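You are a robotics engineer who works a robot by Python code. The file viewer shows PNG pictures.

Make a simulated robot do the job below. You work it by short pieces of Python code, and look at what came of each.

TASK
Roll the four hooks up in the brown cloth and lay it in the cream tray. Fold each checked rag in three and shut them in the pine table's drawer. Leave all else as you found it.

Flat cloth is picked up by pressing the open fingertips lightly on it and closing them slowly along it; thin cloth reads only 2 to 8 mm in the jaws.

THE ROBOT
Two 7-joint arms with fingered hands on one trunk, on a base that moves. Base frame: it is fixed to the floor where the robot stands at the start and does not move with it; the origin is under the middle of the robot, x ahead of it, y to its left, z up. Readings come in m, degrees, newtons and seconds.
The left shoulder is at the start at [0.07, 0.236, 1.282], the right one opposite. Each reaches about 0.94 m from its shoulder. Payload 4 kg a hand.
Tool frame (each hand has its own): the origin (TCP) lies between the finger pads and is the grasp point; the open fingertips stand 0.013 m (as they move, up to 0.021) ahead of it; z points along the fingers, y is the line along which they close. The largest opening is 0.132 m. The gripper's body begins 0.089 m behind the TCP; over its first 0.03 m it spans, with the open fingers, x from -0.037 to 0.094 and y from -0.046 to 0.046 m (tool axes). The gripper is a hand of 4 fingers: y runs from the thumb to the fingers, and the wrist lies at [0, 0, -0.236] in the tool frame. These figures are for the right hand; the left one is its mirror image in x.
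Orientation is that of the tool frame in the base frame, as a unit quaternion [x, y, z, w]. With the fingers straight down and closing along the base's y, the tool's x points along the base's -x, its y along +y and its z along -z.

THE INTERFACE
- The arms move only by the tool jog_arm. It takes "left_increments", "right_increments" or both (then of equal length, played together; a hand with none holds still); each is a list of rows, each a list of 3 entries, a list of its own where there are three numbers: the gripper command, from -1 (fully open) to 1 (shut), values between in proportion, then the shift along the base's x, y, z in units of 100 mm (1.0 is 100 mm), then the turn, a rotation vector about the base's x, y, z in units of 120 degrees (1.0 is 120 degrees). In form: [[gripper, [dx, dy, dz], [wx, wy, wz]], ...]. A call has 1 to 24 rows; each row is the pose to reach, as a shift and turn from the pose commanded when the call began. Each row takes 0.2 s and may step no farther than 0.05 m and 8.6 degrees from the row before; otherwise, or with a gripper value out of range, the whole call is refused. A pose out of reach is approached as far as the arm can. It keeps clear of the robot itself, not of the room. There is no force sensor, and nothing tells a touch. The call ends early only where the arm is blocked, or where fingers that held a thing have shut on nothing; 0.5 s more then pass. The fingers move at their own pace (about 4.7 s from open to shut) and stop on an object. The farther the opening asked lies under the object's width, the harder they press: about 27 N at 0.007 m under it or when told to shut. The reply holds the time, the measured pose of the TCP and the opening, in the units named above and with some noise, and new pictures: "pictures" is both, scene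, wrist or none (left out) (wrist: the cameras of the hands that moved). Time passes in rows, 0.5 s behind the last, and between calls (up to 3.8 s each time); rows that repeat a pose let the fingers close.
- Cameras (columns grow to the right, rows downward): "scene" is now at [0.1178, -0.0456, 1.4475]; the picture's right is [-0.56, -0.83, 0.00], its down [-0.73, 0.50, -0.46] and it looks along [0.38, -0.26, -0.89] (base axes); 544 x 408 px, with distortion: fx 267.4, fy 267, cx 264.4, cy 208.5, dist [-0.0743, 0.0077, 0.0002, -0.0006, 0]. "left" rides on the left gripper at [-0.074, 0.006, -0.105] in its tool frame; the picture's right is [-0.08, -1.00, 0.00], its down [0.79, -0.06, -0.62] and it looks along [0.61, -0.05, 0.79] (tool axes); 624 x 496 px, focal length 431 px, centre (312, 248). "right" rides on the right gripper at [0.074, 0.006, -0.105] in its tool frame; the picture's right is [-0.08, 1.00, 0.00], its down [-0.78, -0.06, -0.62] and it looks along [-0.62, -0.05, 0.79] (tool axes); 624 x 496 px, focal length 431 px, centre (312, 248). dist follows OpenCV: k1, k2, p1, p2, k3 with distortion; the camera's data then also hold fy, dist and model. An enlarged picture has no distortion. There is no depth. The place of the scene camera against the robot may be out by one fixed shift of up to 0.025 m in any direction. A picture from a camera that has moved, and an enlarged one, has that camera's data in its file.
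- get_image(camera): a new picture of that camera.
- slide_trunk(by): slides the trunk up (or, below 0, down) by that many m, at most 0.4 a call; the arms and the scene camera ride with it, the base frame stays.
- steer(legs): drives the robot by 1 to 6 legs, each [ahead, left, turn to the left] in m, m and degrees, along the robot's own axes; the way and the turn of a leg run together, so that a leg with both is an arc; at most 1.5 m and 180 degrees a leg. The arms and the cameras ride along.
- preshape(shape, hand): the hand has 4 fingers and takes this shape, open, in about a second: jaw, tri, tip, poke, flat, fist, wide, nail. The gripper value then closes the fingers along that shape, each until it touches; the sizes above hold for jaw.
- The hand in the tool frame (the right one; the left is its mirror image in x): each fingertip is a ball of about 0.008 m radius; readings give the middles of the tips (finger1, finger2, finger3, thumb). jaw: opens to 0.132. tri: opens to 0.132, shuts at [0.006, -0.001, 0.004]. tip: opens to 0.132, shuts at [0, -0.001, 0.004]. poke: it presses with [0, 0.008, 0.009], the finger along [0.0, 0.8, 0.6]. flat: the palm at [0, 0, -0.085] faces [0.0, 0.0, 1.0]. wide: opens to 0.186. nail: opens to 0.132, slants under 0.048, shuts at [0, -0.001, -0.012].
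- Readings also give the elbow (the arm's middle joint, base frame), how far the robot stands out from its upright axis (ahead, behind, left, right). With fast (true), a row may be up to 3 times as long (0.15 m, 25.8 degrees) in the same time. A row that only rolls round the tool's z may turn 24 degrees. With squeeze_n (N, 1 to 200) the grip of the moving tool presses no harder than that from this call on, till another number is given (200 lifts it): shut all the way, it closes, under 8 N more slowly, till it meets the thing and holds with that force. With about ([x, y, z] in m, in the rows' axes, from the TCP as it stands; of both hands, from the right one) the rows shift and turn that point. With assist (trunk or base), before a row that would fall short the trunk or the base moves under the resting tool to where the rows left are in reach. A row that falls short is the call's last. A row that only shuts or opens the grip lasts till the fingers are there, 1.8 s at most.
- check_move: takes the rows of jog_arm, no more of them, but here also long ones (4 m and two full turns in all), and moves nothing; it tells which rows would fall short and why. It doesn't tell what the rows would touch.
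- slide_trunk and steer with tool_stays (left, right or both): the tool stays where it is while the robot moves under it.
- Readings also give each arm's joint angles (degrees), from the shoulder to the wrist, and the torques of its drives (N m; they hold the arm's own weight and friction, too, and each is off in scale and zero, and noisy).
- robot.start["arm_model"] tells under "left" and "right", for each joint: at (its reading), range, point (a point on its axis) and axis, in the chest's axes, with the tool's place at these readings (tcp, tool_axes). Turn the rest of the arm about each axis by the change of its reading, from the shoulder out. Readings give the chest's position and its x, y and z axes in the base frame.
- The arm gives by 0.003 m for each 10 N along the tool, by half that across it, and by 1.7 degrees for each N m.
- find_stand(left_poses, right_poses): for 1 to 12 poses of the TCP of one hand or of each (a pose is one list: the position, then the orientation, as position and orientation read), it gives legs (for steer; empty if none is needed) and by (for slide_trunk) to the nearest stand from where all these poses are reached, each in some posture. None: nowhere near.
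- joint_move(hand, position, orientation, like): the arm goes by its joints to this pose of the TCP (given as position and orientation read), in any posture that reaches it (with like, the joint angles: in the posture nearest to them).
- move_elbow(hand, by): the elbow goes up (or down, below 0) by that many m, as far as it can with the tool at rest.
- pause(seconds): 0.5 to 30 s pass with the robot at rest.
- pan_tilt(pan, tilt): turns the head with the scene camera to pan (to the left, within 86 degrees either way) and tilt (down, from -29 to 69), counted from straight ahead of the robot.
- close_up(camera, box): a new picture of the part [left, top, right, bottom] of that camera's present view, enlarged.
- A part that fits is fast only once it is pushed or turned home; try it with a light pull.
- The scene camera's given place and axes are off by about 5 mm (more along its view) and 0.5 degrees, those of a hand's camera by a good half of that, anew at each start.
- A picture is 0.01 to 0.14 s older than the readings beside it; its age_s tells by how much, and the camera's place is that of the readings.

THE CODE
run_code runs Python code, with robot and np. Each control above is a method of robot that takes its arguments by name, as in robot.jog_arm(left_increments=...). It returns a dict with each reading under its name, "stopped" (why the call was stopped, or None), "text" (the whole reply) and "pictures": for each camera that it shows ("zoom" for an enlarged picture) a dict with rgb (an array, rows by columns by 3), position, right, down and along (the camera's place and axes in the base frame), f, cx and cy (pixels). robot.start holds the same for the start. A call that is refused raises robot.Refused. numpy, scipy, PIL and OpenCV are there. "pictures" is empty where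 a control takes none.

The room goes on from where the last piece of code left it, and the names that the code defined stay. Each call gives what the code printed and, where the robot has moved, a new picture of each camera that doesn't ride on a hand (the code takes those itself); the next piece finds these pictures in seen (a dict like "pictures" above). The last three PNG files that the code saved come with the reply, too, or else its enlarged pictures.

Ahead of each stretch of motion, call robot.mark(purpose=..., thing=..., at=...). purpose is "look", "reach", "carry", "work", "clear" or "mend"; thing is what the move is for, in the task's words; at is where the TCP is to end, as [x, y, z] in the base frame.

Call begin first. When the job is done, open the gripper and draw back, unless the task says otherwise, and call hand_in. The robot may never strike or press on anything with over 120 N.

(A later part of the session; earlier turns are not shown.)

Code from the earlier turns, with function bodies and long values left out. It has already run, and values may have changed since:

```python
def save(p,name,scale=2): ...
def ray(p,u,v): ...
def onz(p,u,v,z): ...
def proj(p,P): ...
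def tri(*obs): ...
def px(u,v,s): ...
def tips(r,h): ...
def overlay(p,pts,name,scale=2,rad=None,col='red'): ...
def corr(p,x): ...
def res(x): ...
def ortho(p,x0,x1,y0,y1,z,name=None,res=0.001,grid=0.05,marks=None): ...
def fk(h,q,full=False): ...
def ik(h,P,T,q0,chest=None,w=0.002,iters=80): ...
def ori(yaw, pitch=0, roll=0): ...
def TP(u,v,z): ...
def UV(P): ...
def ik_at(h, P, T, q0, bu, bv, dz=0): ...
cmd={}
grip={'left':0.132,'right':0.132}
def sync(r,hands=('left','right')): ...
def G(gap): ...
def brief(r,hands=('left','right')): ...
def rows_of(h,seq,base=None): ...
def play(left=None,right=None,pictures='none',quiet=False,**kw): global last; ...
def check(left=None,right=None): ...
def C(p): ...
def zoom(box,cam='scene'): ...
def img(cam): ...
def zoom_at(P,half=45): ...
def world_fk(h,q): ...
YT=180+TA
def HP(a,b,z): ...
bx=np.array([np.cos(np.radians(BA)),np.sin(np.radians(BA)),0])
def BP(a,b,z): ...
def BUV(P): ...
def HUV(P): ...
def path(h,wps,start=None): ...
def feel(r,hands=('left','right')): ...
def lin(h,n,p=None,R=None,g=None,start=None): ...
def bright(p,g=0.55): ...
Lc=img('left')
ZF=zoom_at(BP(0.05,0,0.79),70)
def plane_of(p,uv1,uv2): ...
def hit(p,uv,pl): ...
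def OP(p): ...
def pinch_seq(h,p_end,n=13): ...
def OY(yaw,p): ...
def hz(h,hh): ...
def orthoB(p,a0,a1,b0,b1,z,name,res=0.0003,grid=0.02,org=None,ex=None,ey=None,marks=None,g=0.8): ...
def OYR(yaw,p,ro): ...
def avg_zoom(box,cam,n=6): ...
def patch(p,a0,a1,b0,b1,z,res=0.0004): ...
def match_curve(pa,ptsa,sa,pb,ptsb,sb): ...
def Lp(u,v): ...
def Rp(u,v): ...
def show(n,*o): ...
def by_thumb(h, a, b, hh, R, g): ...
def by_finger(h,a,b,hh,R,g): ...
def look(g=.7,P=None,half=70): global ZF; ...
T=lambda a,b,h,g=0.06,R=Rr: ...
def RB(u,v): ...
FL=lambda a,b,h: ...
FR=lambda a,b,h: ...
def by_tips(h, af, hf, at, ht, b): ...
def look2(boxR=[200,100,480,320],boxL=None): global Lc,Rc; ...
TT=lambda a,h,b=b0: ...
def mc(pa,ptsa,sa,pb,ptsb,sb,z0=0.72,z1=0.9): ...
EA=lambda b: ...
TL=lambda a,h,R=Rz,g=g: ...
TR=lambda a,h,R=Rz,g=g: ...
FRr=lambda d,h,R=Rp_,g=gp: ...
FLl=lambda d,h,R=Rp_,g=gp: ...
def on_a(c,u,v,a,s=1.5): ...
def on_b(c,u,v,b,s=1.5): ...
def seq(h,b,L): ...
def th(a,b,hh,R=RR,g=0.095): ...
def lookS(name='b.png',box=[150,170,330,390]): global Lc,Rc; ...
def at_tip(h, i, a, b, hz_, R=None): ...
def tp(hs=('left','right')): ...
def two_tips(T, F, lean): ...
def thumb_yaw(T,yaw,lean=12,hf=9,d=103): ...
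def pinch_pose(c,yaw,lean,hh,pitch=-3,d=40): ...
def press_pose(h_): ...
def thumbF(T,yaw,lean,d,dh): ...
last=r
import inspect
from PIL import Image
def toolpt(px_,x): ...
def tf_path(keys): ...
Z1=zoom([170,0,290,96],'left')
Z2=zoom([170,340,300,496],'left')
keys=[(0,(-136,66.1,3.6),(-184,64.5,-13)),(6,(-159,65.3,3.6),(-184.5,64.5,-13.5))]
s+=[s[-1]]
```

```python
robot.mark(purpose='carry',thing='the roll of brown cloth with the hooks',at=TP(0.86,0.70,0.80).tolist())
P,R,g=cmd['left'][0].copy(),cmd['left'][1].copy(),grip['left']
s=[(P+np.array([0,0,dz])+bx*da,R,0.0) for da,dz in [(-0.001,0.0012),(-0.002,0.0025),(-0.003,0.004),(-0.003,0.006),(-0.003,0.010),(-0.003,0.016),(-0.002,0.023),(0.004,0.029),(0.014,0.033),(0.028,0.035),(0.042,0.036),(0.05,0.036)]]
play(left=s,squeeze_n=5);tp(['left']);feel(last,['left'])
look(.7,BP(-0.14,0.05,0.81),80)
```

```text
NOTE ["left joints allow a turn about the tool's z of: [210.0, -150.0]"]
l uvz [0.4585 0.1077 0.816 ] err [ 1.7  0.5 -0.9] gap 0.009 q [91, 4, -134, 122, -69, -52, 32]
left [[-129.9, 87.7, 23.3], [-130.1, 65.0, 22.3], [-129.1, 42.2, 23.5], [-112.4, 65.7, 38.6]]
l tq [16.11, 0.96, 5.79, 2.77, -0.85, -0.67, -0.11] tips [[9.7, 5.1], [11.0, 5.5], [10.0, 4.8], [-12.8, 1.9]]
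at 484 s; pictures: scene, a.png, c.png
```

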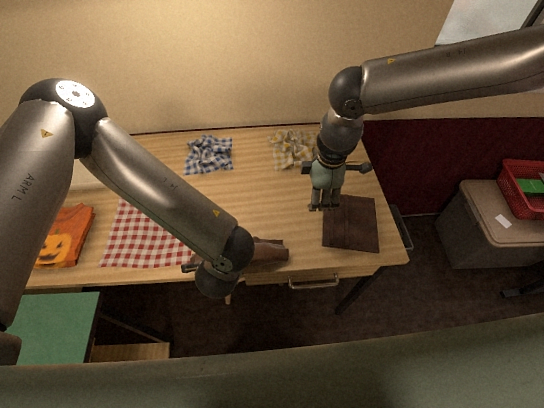

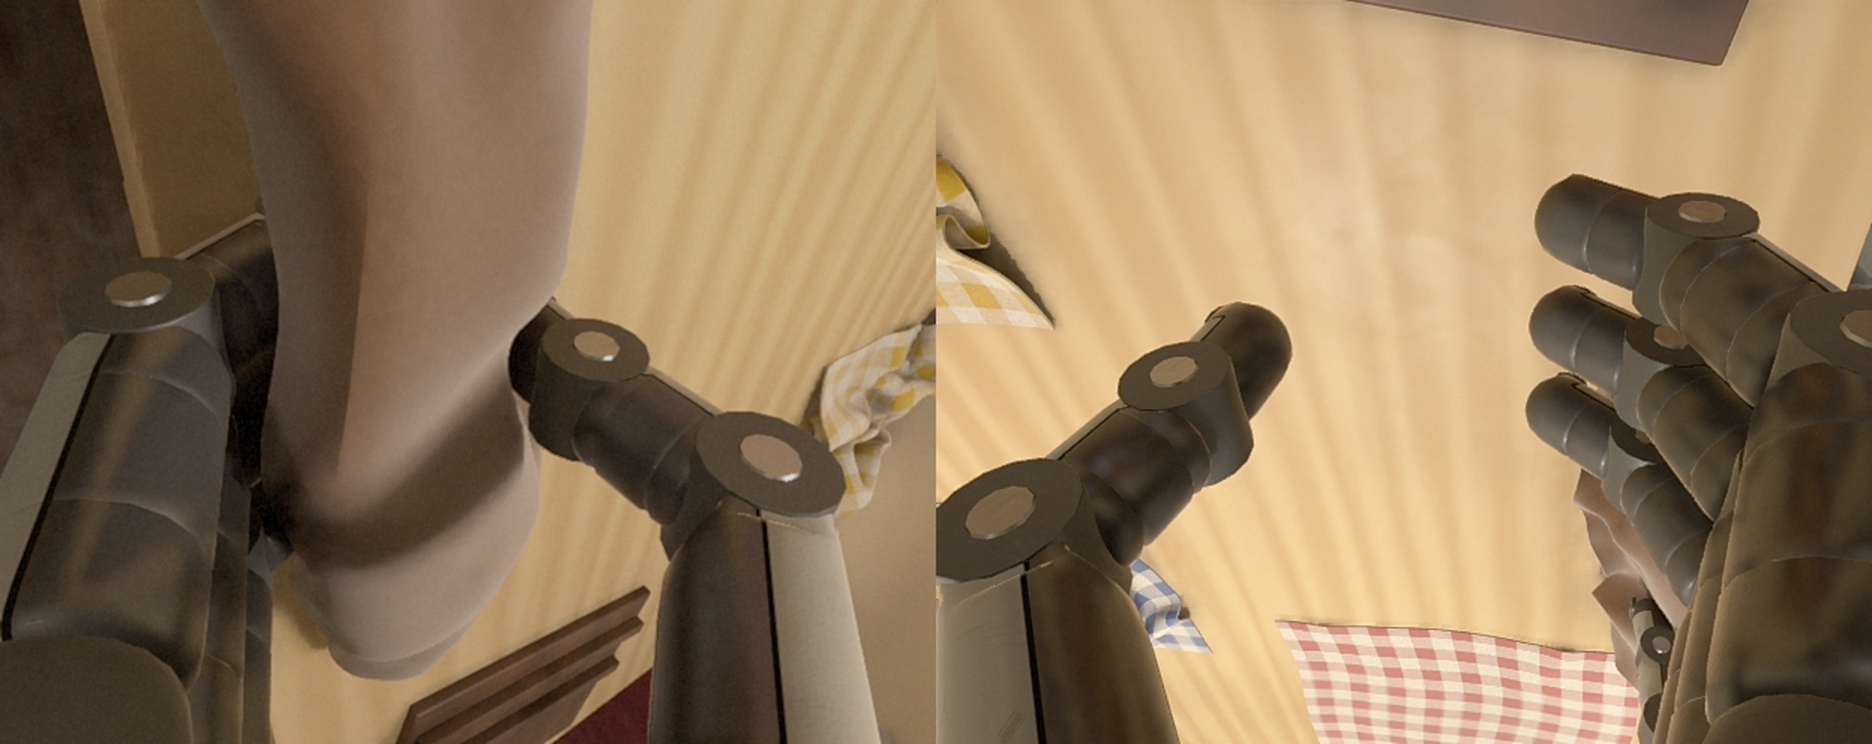

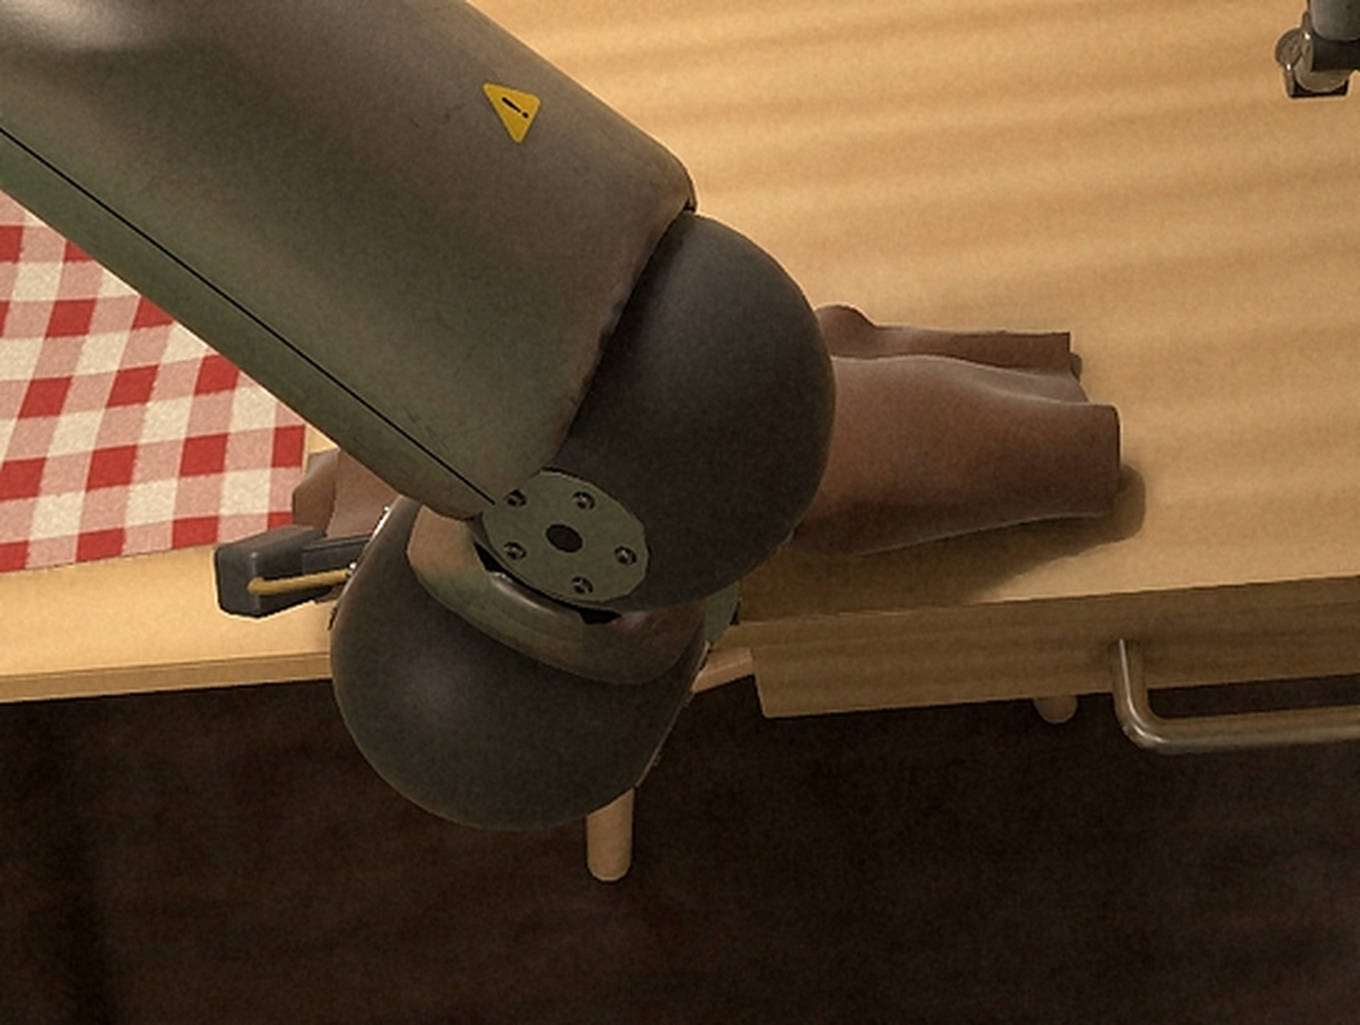

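```python
s=path('left',[(10,TP(0.56,0.14,0.90),ori(YT,35),None)])
play(left=s,squeeze_n=5);tp(['left']);feel(last,['left'])
look(.7,TP(0.55,0.11,0.89),80)
```

```text
NOTE ["left joints allow a turn about the tool's z of: [180.0, -180.0]"]
l uvz [0.5611 0.1408 0.8995] err [ 1.2  0.7 -0.5] gap 0.009 q [99, 23, -124, 120, -61, -42, 3]
left [[-28.1, 123.8, 106.8], [-28.3, 101.1, 105.7], [-27.2, 78.3, 106.8], [-10.8, 101.6, 122.3]]
l tq [17.88, 0.97, 7.6, 0.6, -0.21, -0.73, -0.16] tips [[9.7, 5.1], [11.0, 5.5], [10.0, 4.8], [-12.8, 1.9]]
at 486 s; pictures: scene, a.png, c.png
```

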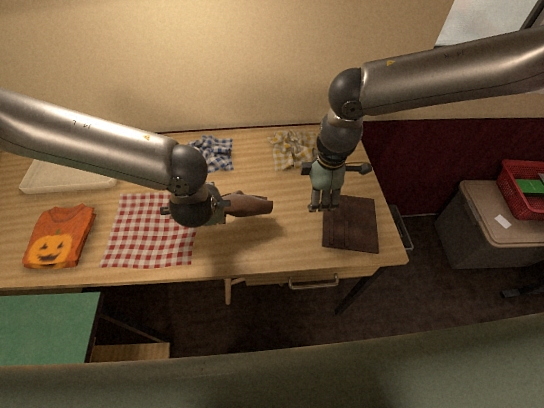

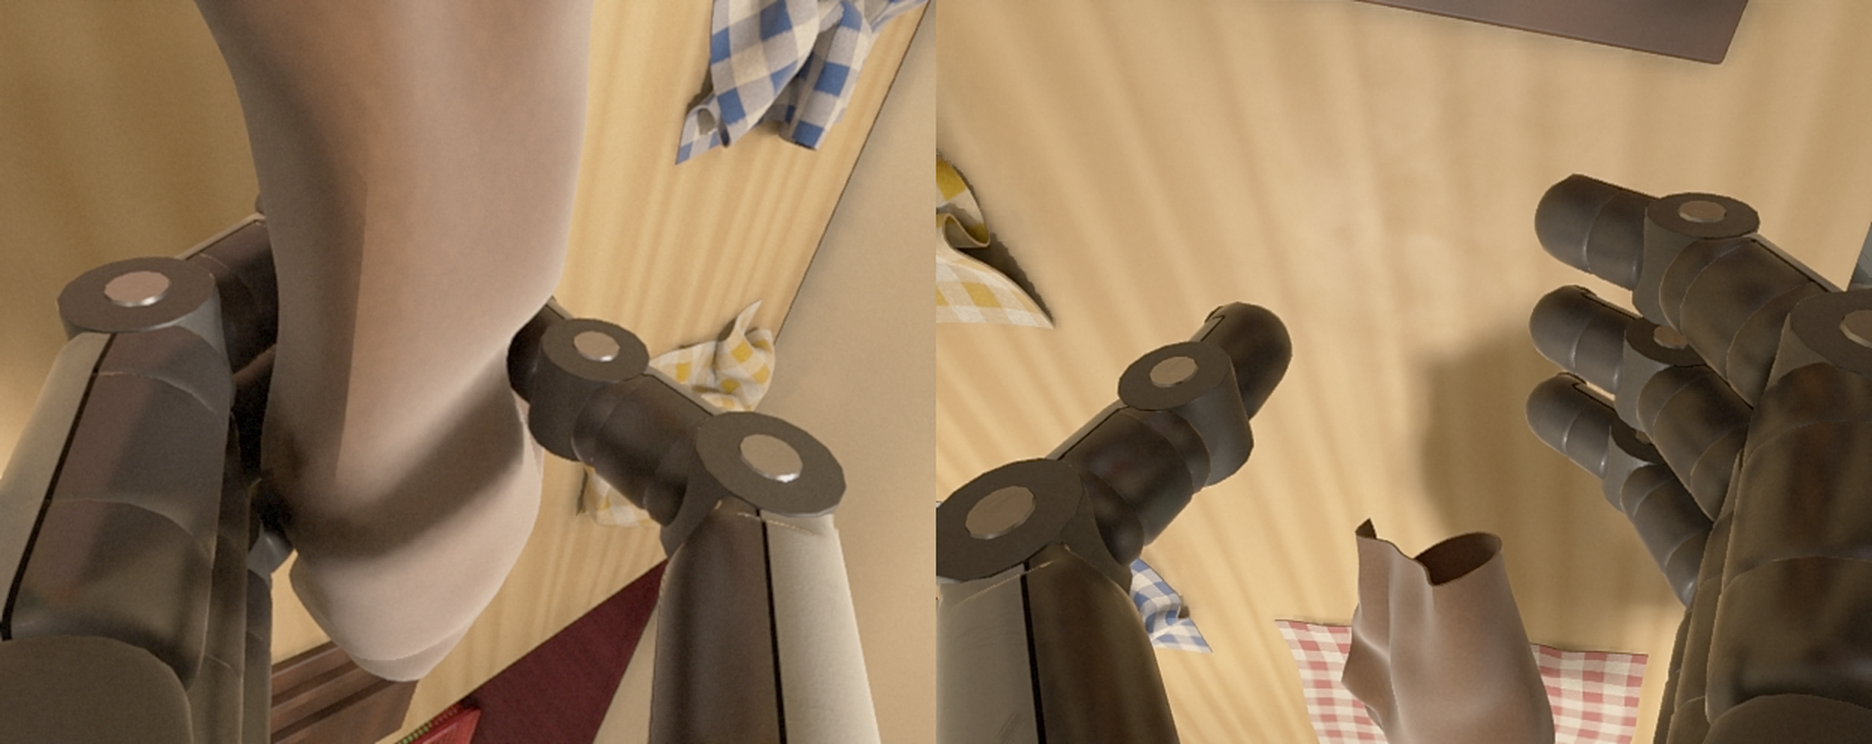

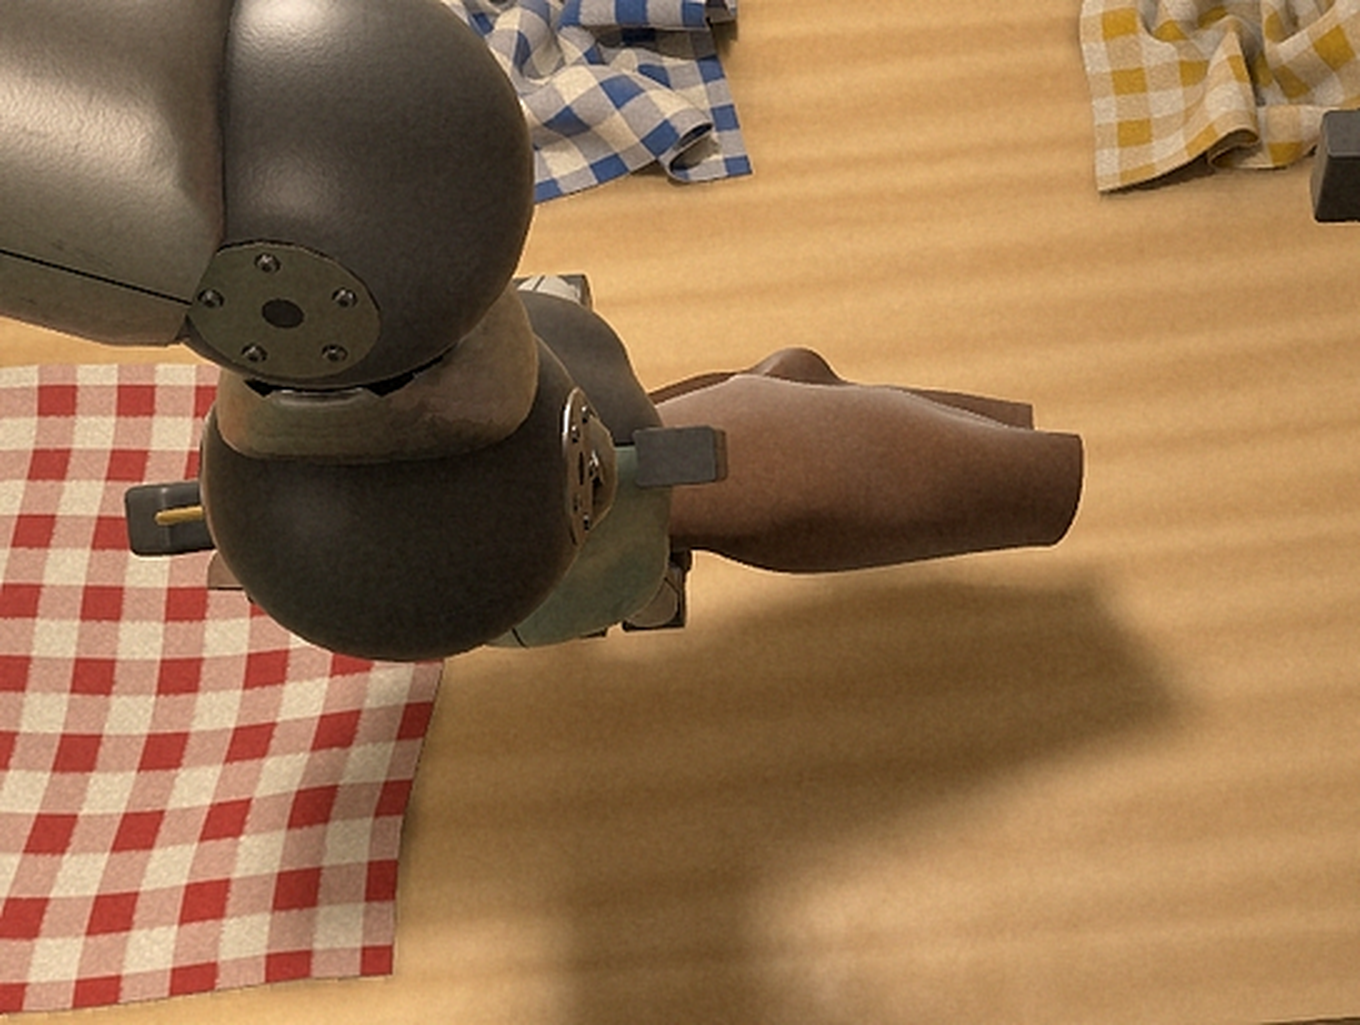

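```python
Zr=C(zoom([240,320,440,496],'right'));save(bright(Zr,.7),'a.png',2.0)
print(Zr['rgb'].shape)
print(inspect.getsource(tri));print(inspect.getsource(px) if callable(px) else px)
Zs=C(zoom_at(TP(0.55,0.02,0.885),40));save(bright(Zs,.8),'c.png',2.0);print(Zs['rgb'].shape)
```

```text
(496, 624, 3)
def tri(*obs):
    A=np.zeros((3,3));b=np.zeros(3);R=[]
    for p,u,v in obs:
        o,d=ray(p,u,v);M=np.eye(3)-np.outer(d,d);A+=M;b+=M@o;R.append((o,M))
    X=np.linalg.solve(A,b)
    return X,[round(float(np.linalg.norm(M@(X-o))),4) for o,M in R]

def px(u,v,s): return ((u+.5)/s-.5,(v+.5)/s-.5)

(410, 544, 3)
at 486 s; pictures: a.png, c.png
```

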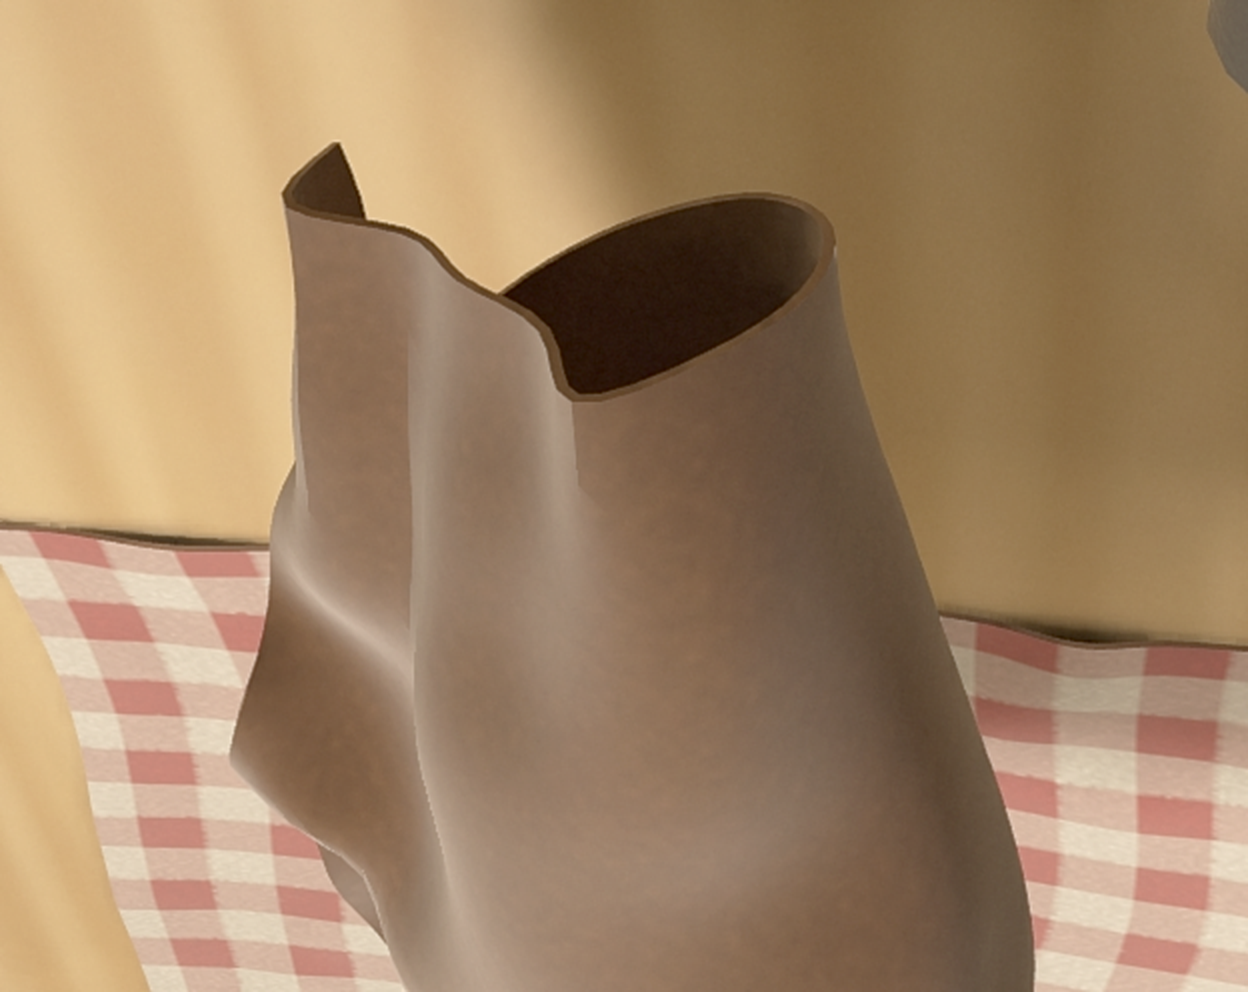

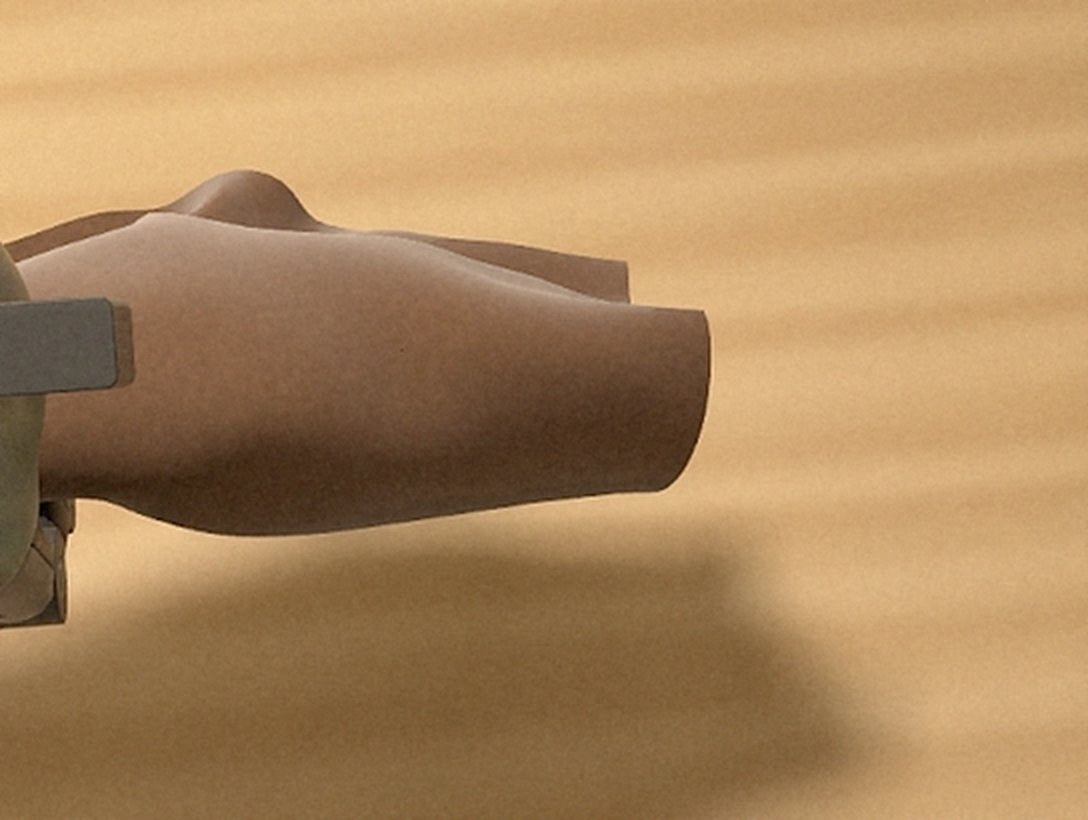

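```python
for a,b in [((578,398),(703,312)),((286,195),(627,263)),((836,245),(665,488))]:
    X,er=tri((Zr,*px(*a,2)),(Zs,*px(*b,2)));print(np.round(UV(X)*1000,1),er)
o,d=ray(Zr,*px(338,145,2))
for z in (0.80,0.82,0.84,0.86):print(np.round(UV(o+d*(z-o[2])/d[2])*1000))
print(np.round(UV(np.array(last['left_position']))*1000))
S=C(robot.get_image(camera='scene')['pictures']['scene'])
Zt=C(zoom_at(TP(0.85,0.66,0.80),70));save(bright(Zt,.9),'c.png',2.0)
```

```text
[544.5 -10.9 922.5] [0.0008, 0.0008]
[577.3   0.6 895.1] [0.0008, 0.0008]
[523.1  -1.7 898.4] [0.0002, 0.0002]
[606. 115. 800.]
[599.  89. 820.]
[591.  63. 840.]
[583.  37. 860.]
[561. 141. 900.]
at 486 s; pictures: c.png
```

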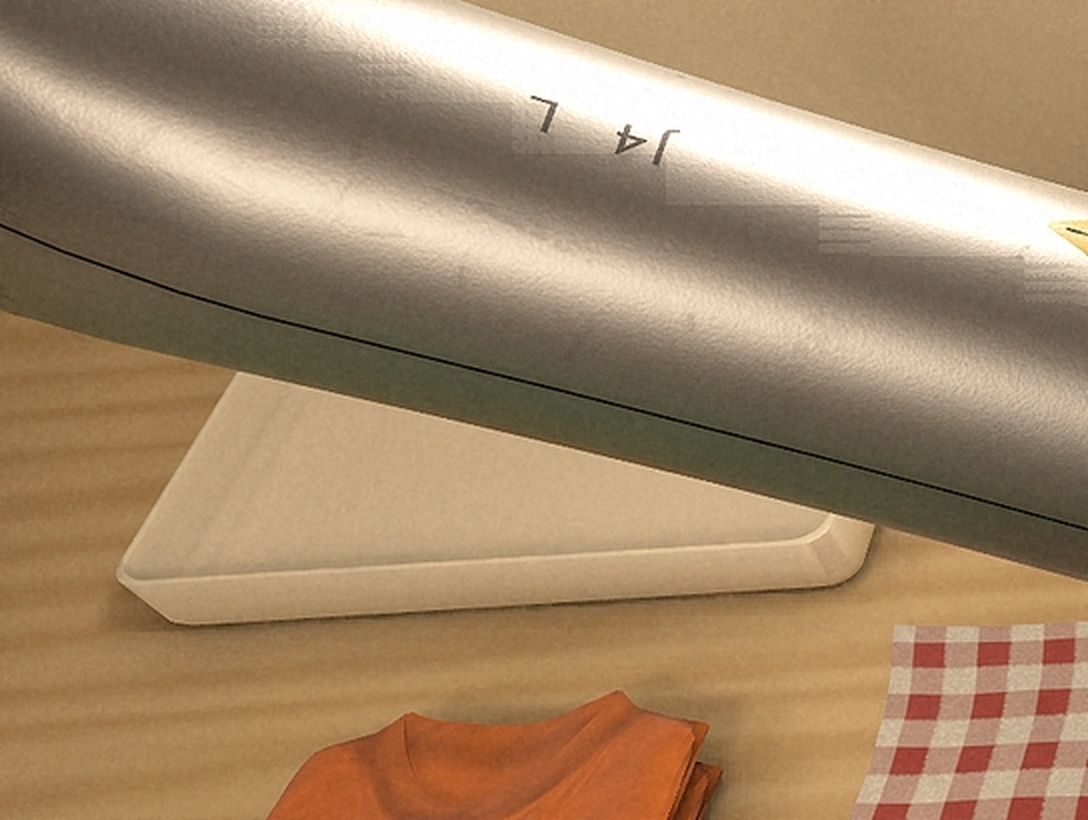

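```python
s=path('left',[(14,TP(0.65,0.555,0.905),ori(YT,35),None)])
check(left=s)
play(left=s,squeeze_n=5)
r=robot.steer(legs=[[0.135,0.095,0]]);last=r;sync(r);print(r['stopped']);print([l for l in r['text'].split('\n') if l.startswith(('robot','stands','left_pos','left_finger_gap','right_pos'))], np.round(UV(np.array(r['left_position'])),3))
r=robot.pan_tilt(pan=22,tilt=50)
look(.7,TP(0.84,0.64,0.82),80)
```

```text
every row is in reach
left fingertips at the last pose, as now bent (base frame): [[0.699, 0.513, 0.895], [0.696, 0.49, 0.894], [0.694, 0.467, 0.895], [0.714, 0.488, 0.91]]
NOTE ["left joints allow a turn about the tool's z of: [100.0, -250.0]"]
l uvz [0.6514 0.5554 0.9045] err [ 1.4  0.3 -0.5] gap 0.009 q [98, 75, -122, 90, -31, -7, -76]
None
['left_position: [0.8468, 0.5675, 0.9051]', 'left_finger_gap: 0.009', 'right_position: [0.6844, -0.1047, 0.921]', 'robot x, y, heading: [0.1764, 0.1051, -5.2]', 'stands out: [0.66, 0.29, 0.63, 0.47]'] [0.787 0.647 0.905]
at 498 s; pictures: scene, a.png, c.png
```

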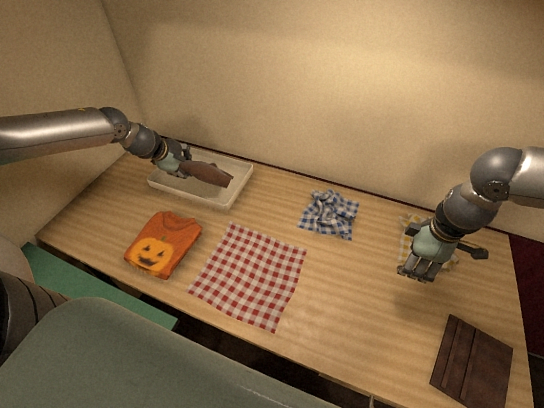

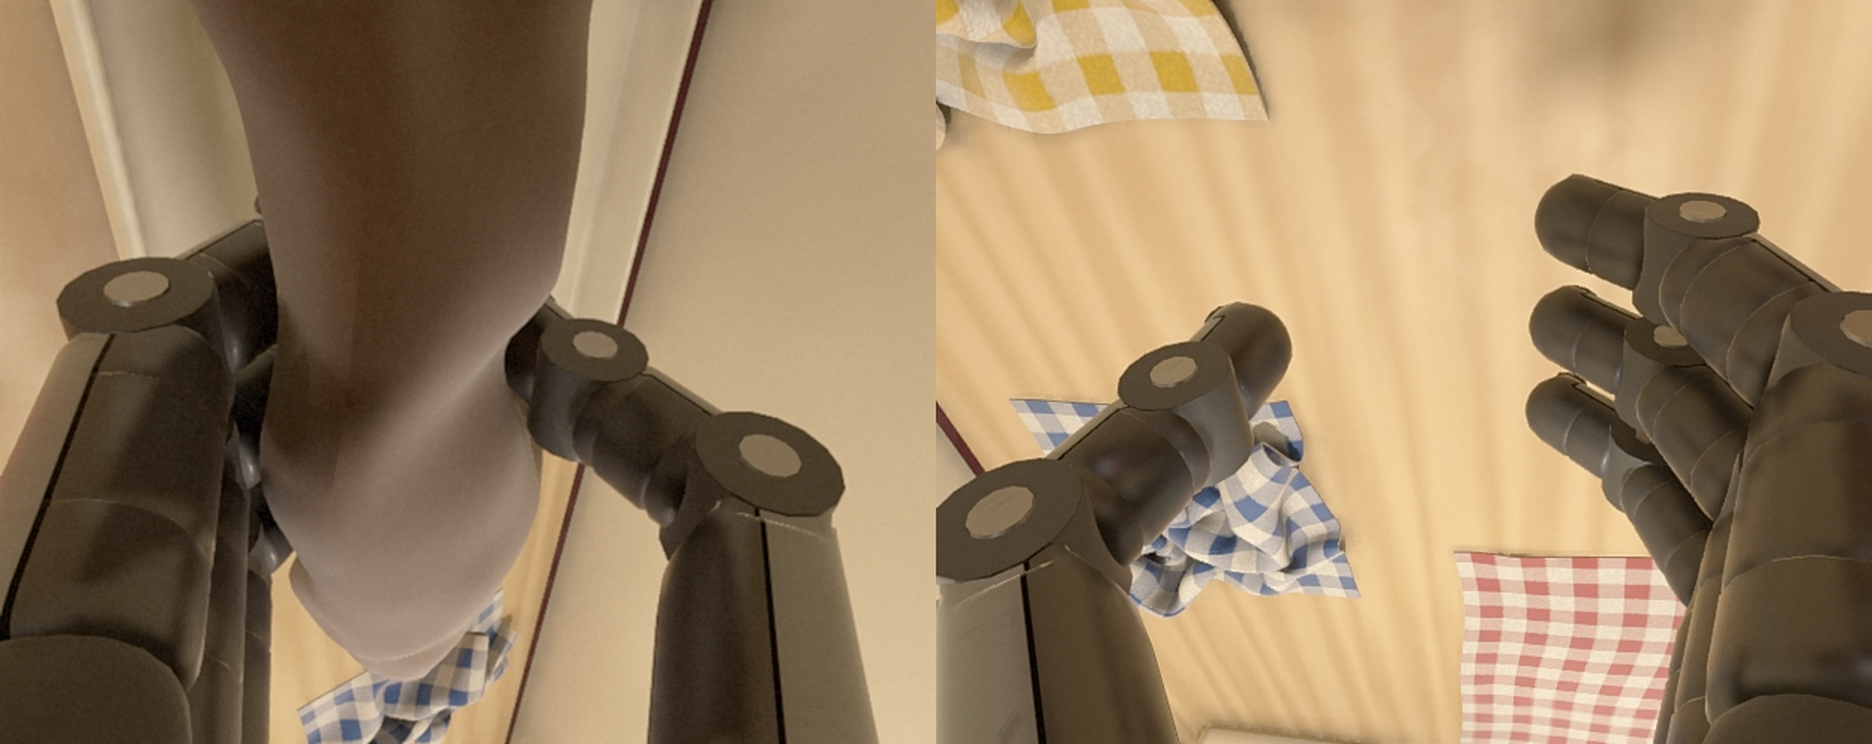

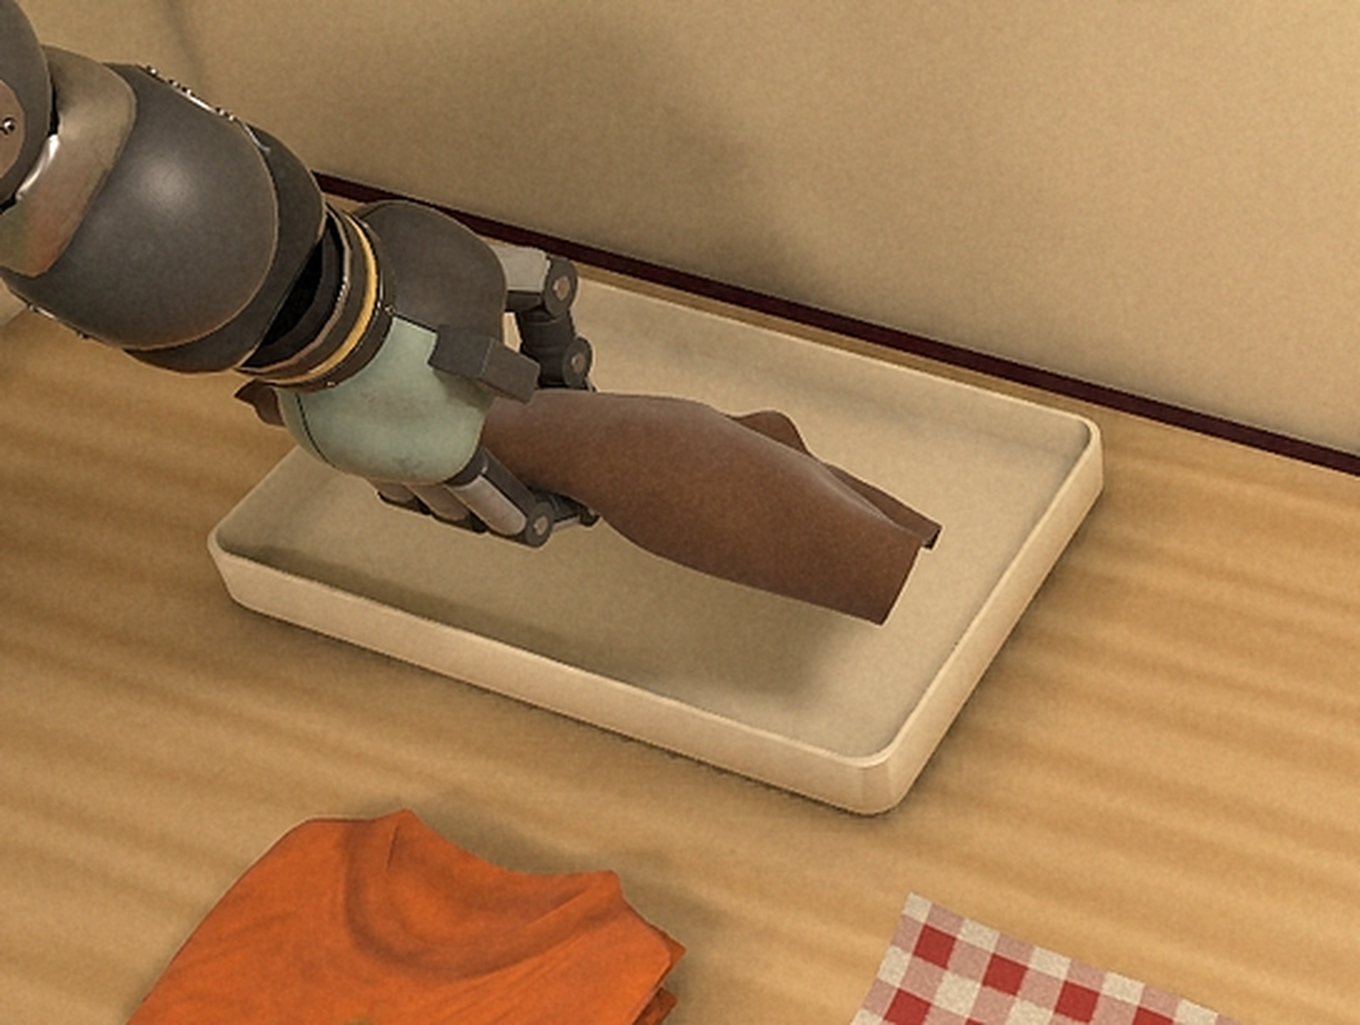

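```python
for nm,q,z in [('NL',(208,545),0.817),('NR',(885,772),0.817),('FR',(1104,425),0.817),('NLb',(238,605),0.783),('NRb',(885,816),0.783),('FRb',(1105,487),0.783),('redFL',(910,893),0.783)]:
    print(nm,np.round(UV(onz(ZF,*px(*q,2.5),z))*1000))
for q in [(65,0),(130,260),(665,0),(600,320)]:
    print(q,np.round(UV(onz(Lc,q[0]/1.5,q[1]/1.5,0.815))*1000))
tp(['left'])
check(left=path('left',[(4,TP(0.81,0.69,0.86),ori(YT,30),None),(4,TP(0.83,0.69,0.81),ori(YT,15),None),(4,TP(0.87,0.69,0.80),ori(YT,5),None),(2,TP(0.87,0.69,0.80),ori(YT,0),None)]))
```

```text
NL [751. 825. 817.]
NR [747. 500. 817.]
FR [962. 502. 817.]
NLb [749. 822. 783.]
NRb [750. 506. 783.]
FRb [958. 501. 783.]
redFL [720. 479. 783.]
(65, 0) [744. 694. 815.]
(130, 260) [743. 634. 815.]
(665, 0) [933. 691. 815.]
(600, 320) [941. 553. 815.]
left [[183.9, 636.5, 112.3], [183.8, 613.8, 111.3], [185.7, 590.4, 112.2], [201.2, 614.4, 127.9]]
left hand would fall short: row 10, 11, 12, 13, 14 (row 10: joint 3 at its end (1 is at the shoulder); short by 0.006 m and 1.0 degrees; no clear posture reaches the last pose from here; it does with the base 0.1 m ahead and 0.0 to the left and the trunk moved by -0.15; with assist the robot looks for a place from which the rows are in reach)
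left fingertips at the last pose, as now bent (base frame): [[0.926, 0.626, 0.795], [0.923, 0.603, 0.795], [0.922, 0.58, 0.795], [0.947, 0.601, 0.798]]
at 498 s; pictures: scene
```

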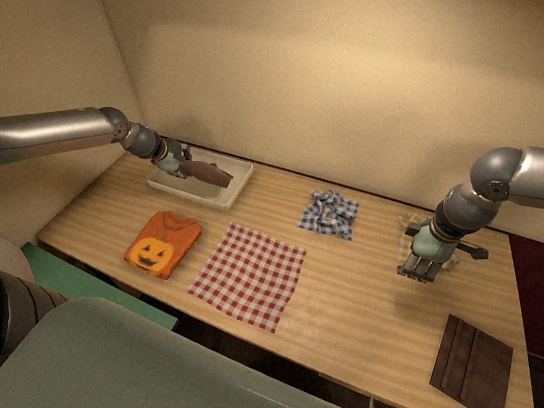

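```python
q0=np.array(last['left_joint angles'],float)
bu,bv=UV(np.array([0.1764,0.1051,0]))[:2];print(bu,bv)
for dz in (0,-0.08,-0.15):
  for u_,p in ((0.80,5),(0.83,12),(0.83,5),(0.84,0),(0.84,-8)):
    print(dz,u_,p,ik_at('left',TP(u_,0.685,0.797),ori(YT,p),q0,bu,bv,dz))
```

```text
0.16530215059210843 0.12181202325560442
0 0.8 5 (array([  85.,   47., -138.,   41.,  -42.,   32.,  -73.]), np.float64(0.0), np.float64(0.0), array([0.48, 0.6 , 1.24]))
0 0.83 12 (array([  82.,   49., -130.,   40.,  -39.,   27.,  -75.]), np.float64(0.0), np.float64(0.0), array([0.47, 0.61, 1.23]))
0 0.83 5 (array([  79.,   39., -145.,   24.,  -36.,   46.,  -68.]), np.float64(0.0), np.float64(0.0), array([0.5 , 0.56, 1.2 ]))
0 0.84 0 (array([  74.,   34., -145.,   12.,  -41.,   51.,  -71.]), np.float64(0.0091), np.float64(3.8), array([0.51, 0.54, 1.17]))
0 0.84 -8 (array([  75.,   33., -145.,   14.,  -46.,   50.,  -74.]), np.float64(0.0212), np.float64(9.1), array([0.52, 0.53, 1.18]))
-0.08 0.8 5 (array([  97.,   53., -136.,   49.,  -55.,   28.,  -80.]), np.float64(0.0), np.float64(0.0), array([0.46, 0.62, 1.21]))
-0.08 0.83 12 (array([  96.,   55., -132.,   51.,  -49.,   23.,  -78.]), np.float64(0.0), np.float64(0.0), array([0.45, 0.63, 1.2 ]))
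-0.08 0.83 5 (array([  94.,   44., -143.,   37.,  -49.,   39.,  -76.]), np.float64(0.0), np.float64(0.0), array([0.49, 0.59, 1.19]))
-0.08 0.84 0 (array([  84.,   35., -145.,   16.,  -56.,   51.,  -82.]), np.float64(0.005), np.float64(2.3), array([0.52, 0.54, 1.15]))
-0.08 0.84 -8 (array([  85.,   34., -145.,   18.,  -60.,   49.,  -85.]), np.float64(0.0168), np.float64(7.8), array([0.53, 0.54, 1.15]))
-0.15 0.8 5 (array([ 107.,   54., -135.,   52.,  -65.,   26.,  -84.]), np.float64(0.0), np.float64(0.0), array([0.45, 0.63, 1.17]))
-0.15 0.83 12 (array([ 106.,   57., -131.,   54.,  -59.,   22.,  -82.]), np.float64(0.0), np.float64(0.0), array([0.44, 0.64, 1.17]))
-0.15 0.83 5 (array([ 103.,   46., -143.,   40.,  -59.,   38.,  -82.]), np.float64(0.0), np.float64(0.0), array([0.49, 0.6 , 1.17]))
-0.15 0.84 0 (array([  93.,   36., -145.,   19.,  -66.,   49.,  -91.]), np.float64(0.0047), np.float64(2.2), array([0.52, 0.55, 1.12]))
-0.15 0.84 -8 (array([  93.,   35., -145.,   20.,  -70.,   47.,  -92.]), np.float64(0.0162), np.float64(7.7), array([0.53, 0.54, 1.12]))
at 498 s; pictures: none, as the robot has not moved
```

```python
s=path('left',[(6,TP(0.803,0.682,0.85),ori(YT,18),None),(5,TP(0.807,0.685,0.818),ori(YT,7),None),(3,TP(0.810,0.685,0.808),ori(YT,7),None)])
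check(left=s)
play(left=s,squeeze_n=5);feel(last,['left'])
look(.7,TP(0.82,0.64,0.80),55)
```

```text
every row is in reach
left fingertips at the last pose, as now bent (base frame): [[0.866, 0.627, 0.802], [0.863, 0.604, 0.802], [0.863, 0.581, 0.802], [0.887, 0.602, 0.807]]
NOTE ["left joints allow a turn about the tool's z of: [100.0, -260.0]"]
l uvz [0.8103 0.6857 0.8078] err [ 0.3  0.7 -0.2] gap 0.0083 q [82, 38, -129, 30, -49, 32, -81]
l tq [21.48, 2.79, 2.83, -4.75, -0.03, -0.17, -0.13] tips [[9.7, 5.1], [11.0, 5.5], [9.5, 5.4], [-11.9, 1.9]]
at 502 s; pictures: scene, a.png, c.png
```

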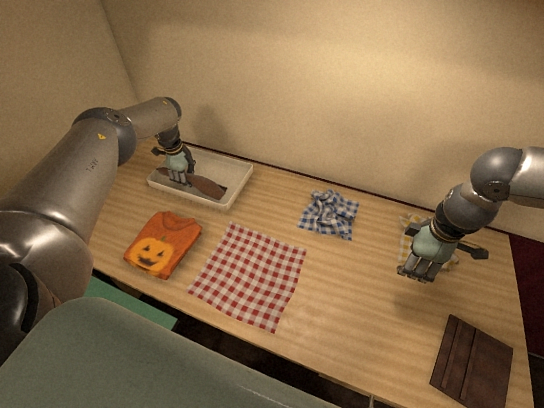

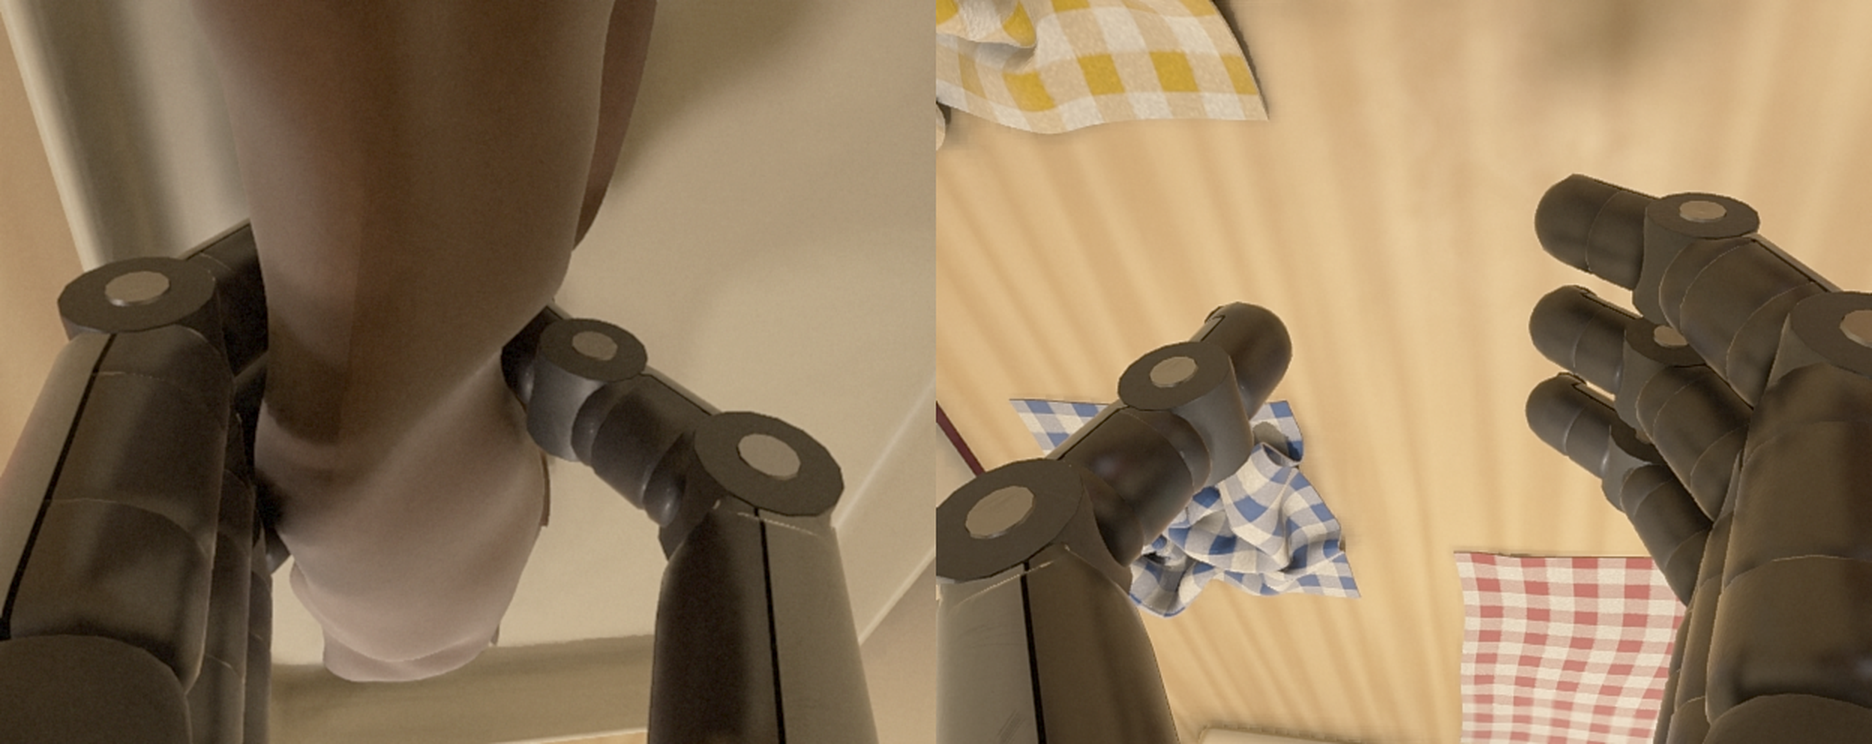

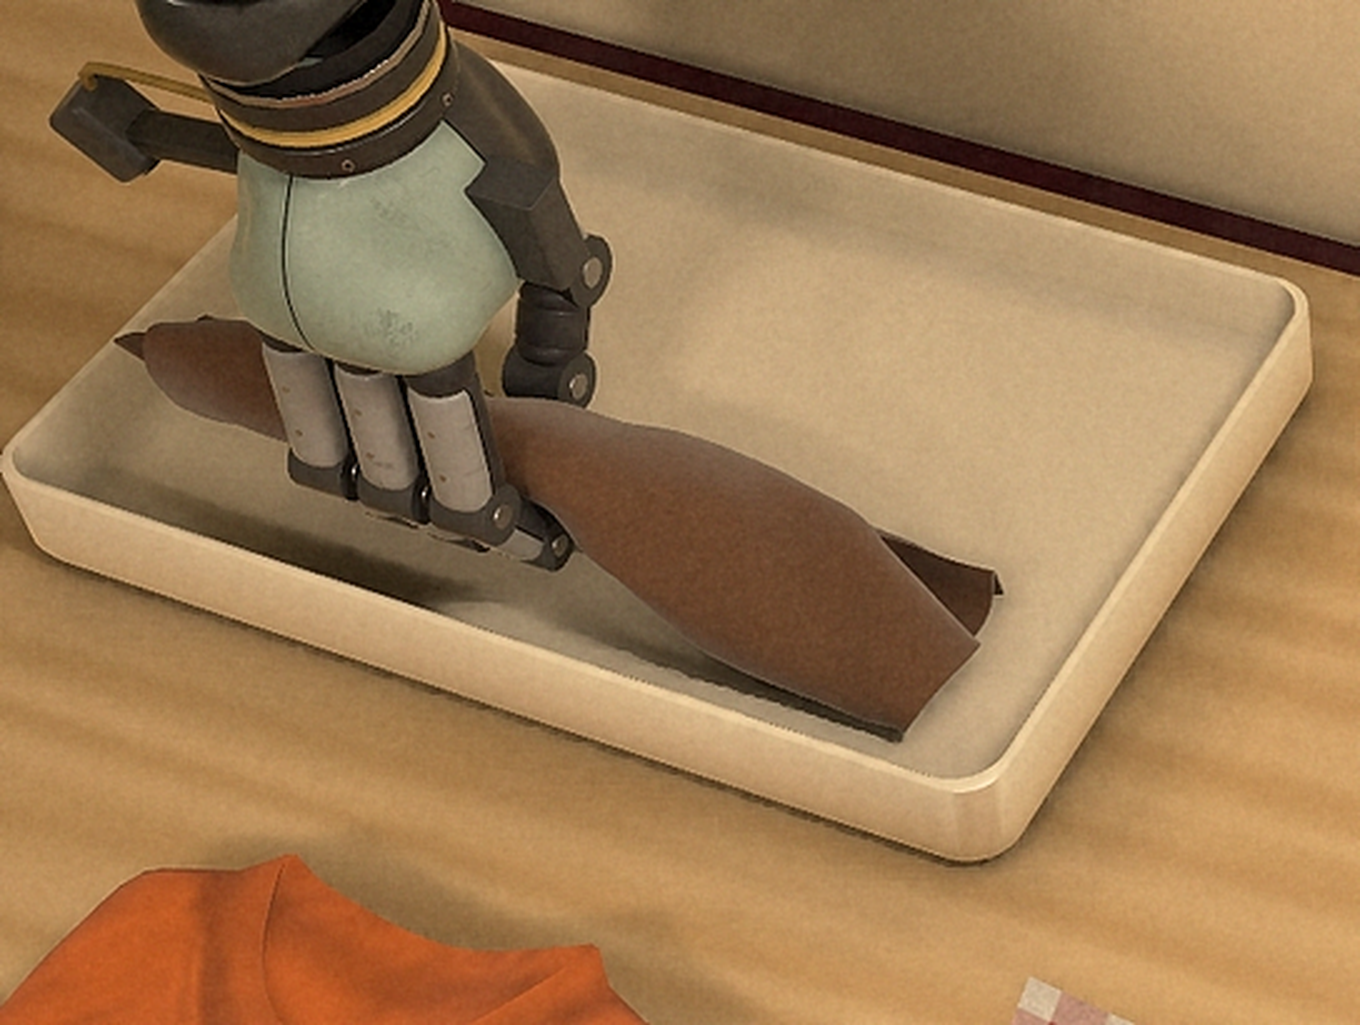

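```python
s=path('left',[(6,TP(0.838,0.682,0.810),ori(YT,9),None)])
check(left=s)
play(left=s,squeeze_n=5);feel(last,['left'])
look(.7,TP(0.82,0.64,0.80),55)
```

```text
every row is in reach
left fingertips at the last pose, as now bent (base frame): [[0.894, 0.621, 0.803], [0.891, 0.599, 0.803], [0.891, 0.575, 0.803], [0.913, 0.596, 0.81]]
NOTE ["left joints allow a turn about the tool's z of: [100.0, -240.0]"]
l uvz [0.8386 0.6826 0.8099] err [ 0.6  0.5 -0.1] gap 0.0083 q [77, 30, -140, 16, -41, 45, -74]
l tq [21.47, 3.65, 1.05, -6.81, 0.11, -0.24, -0.11] tips [[9.7, 5.1], [11.0, 5.5], [9.5, 5.4], [-11.9, 1.9]]
at 503 s; pictures: scene, a.png, c.png
```

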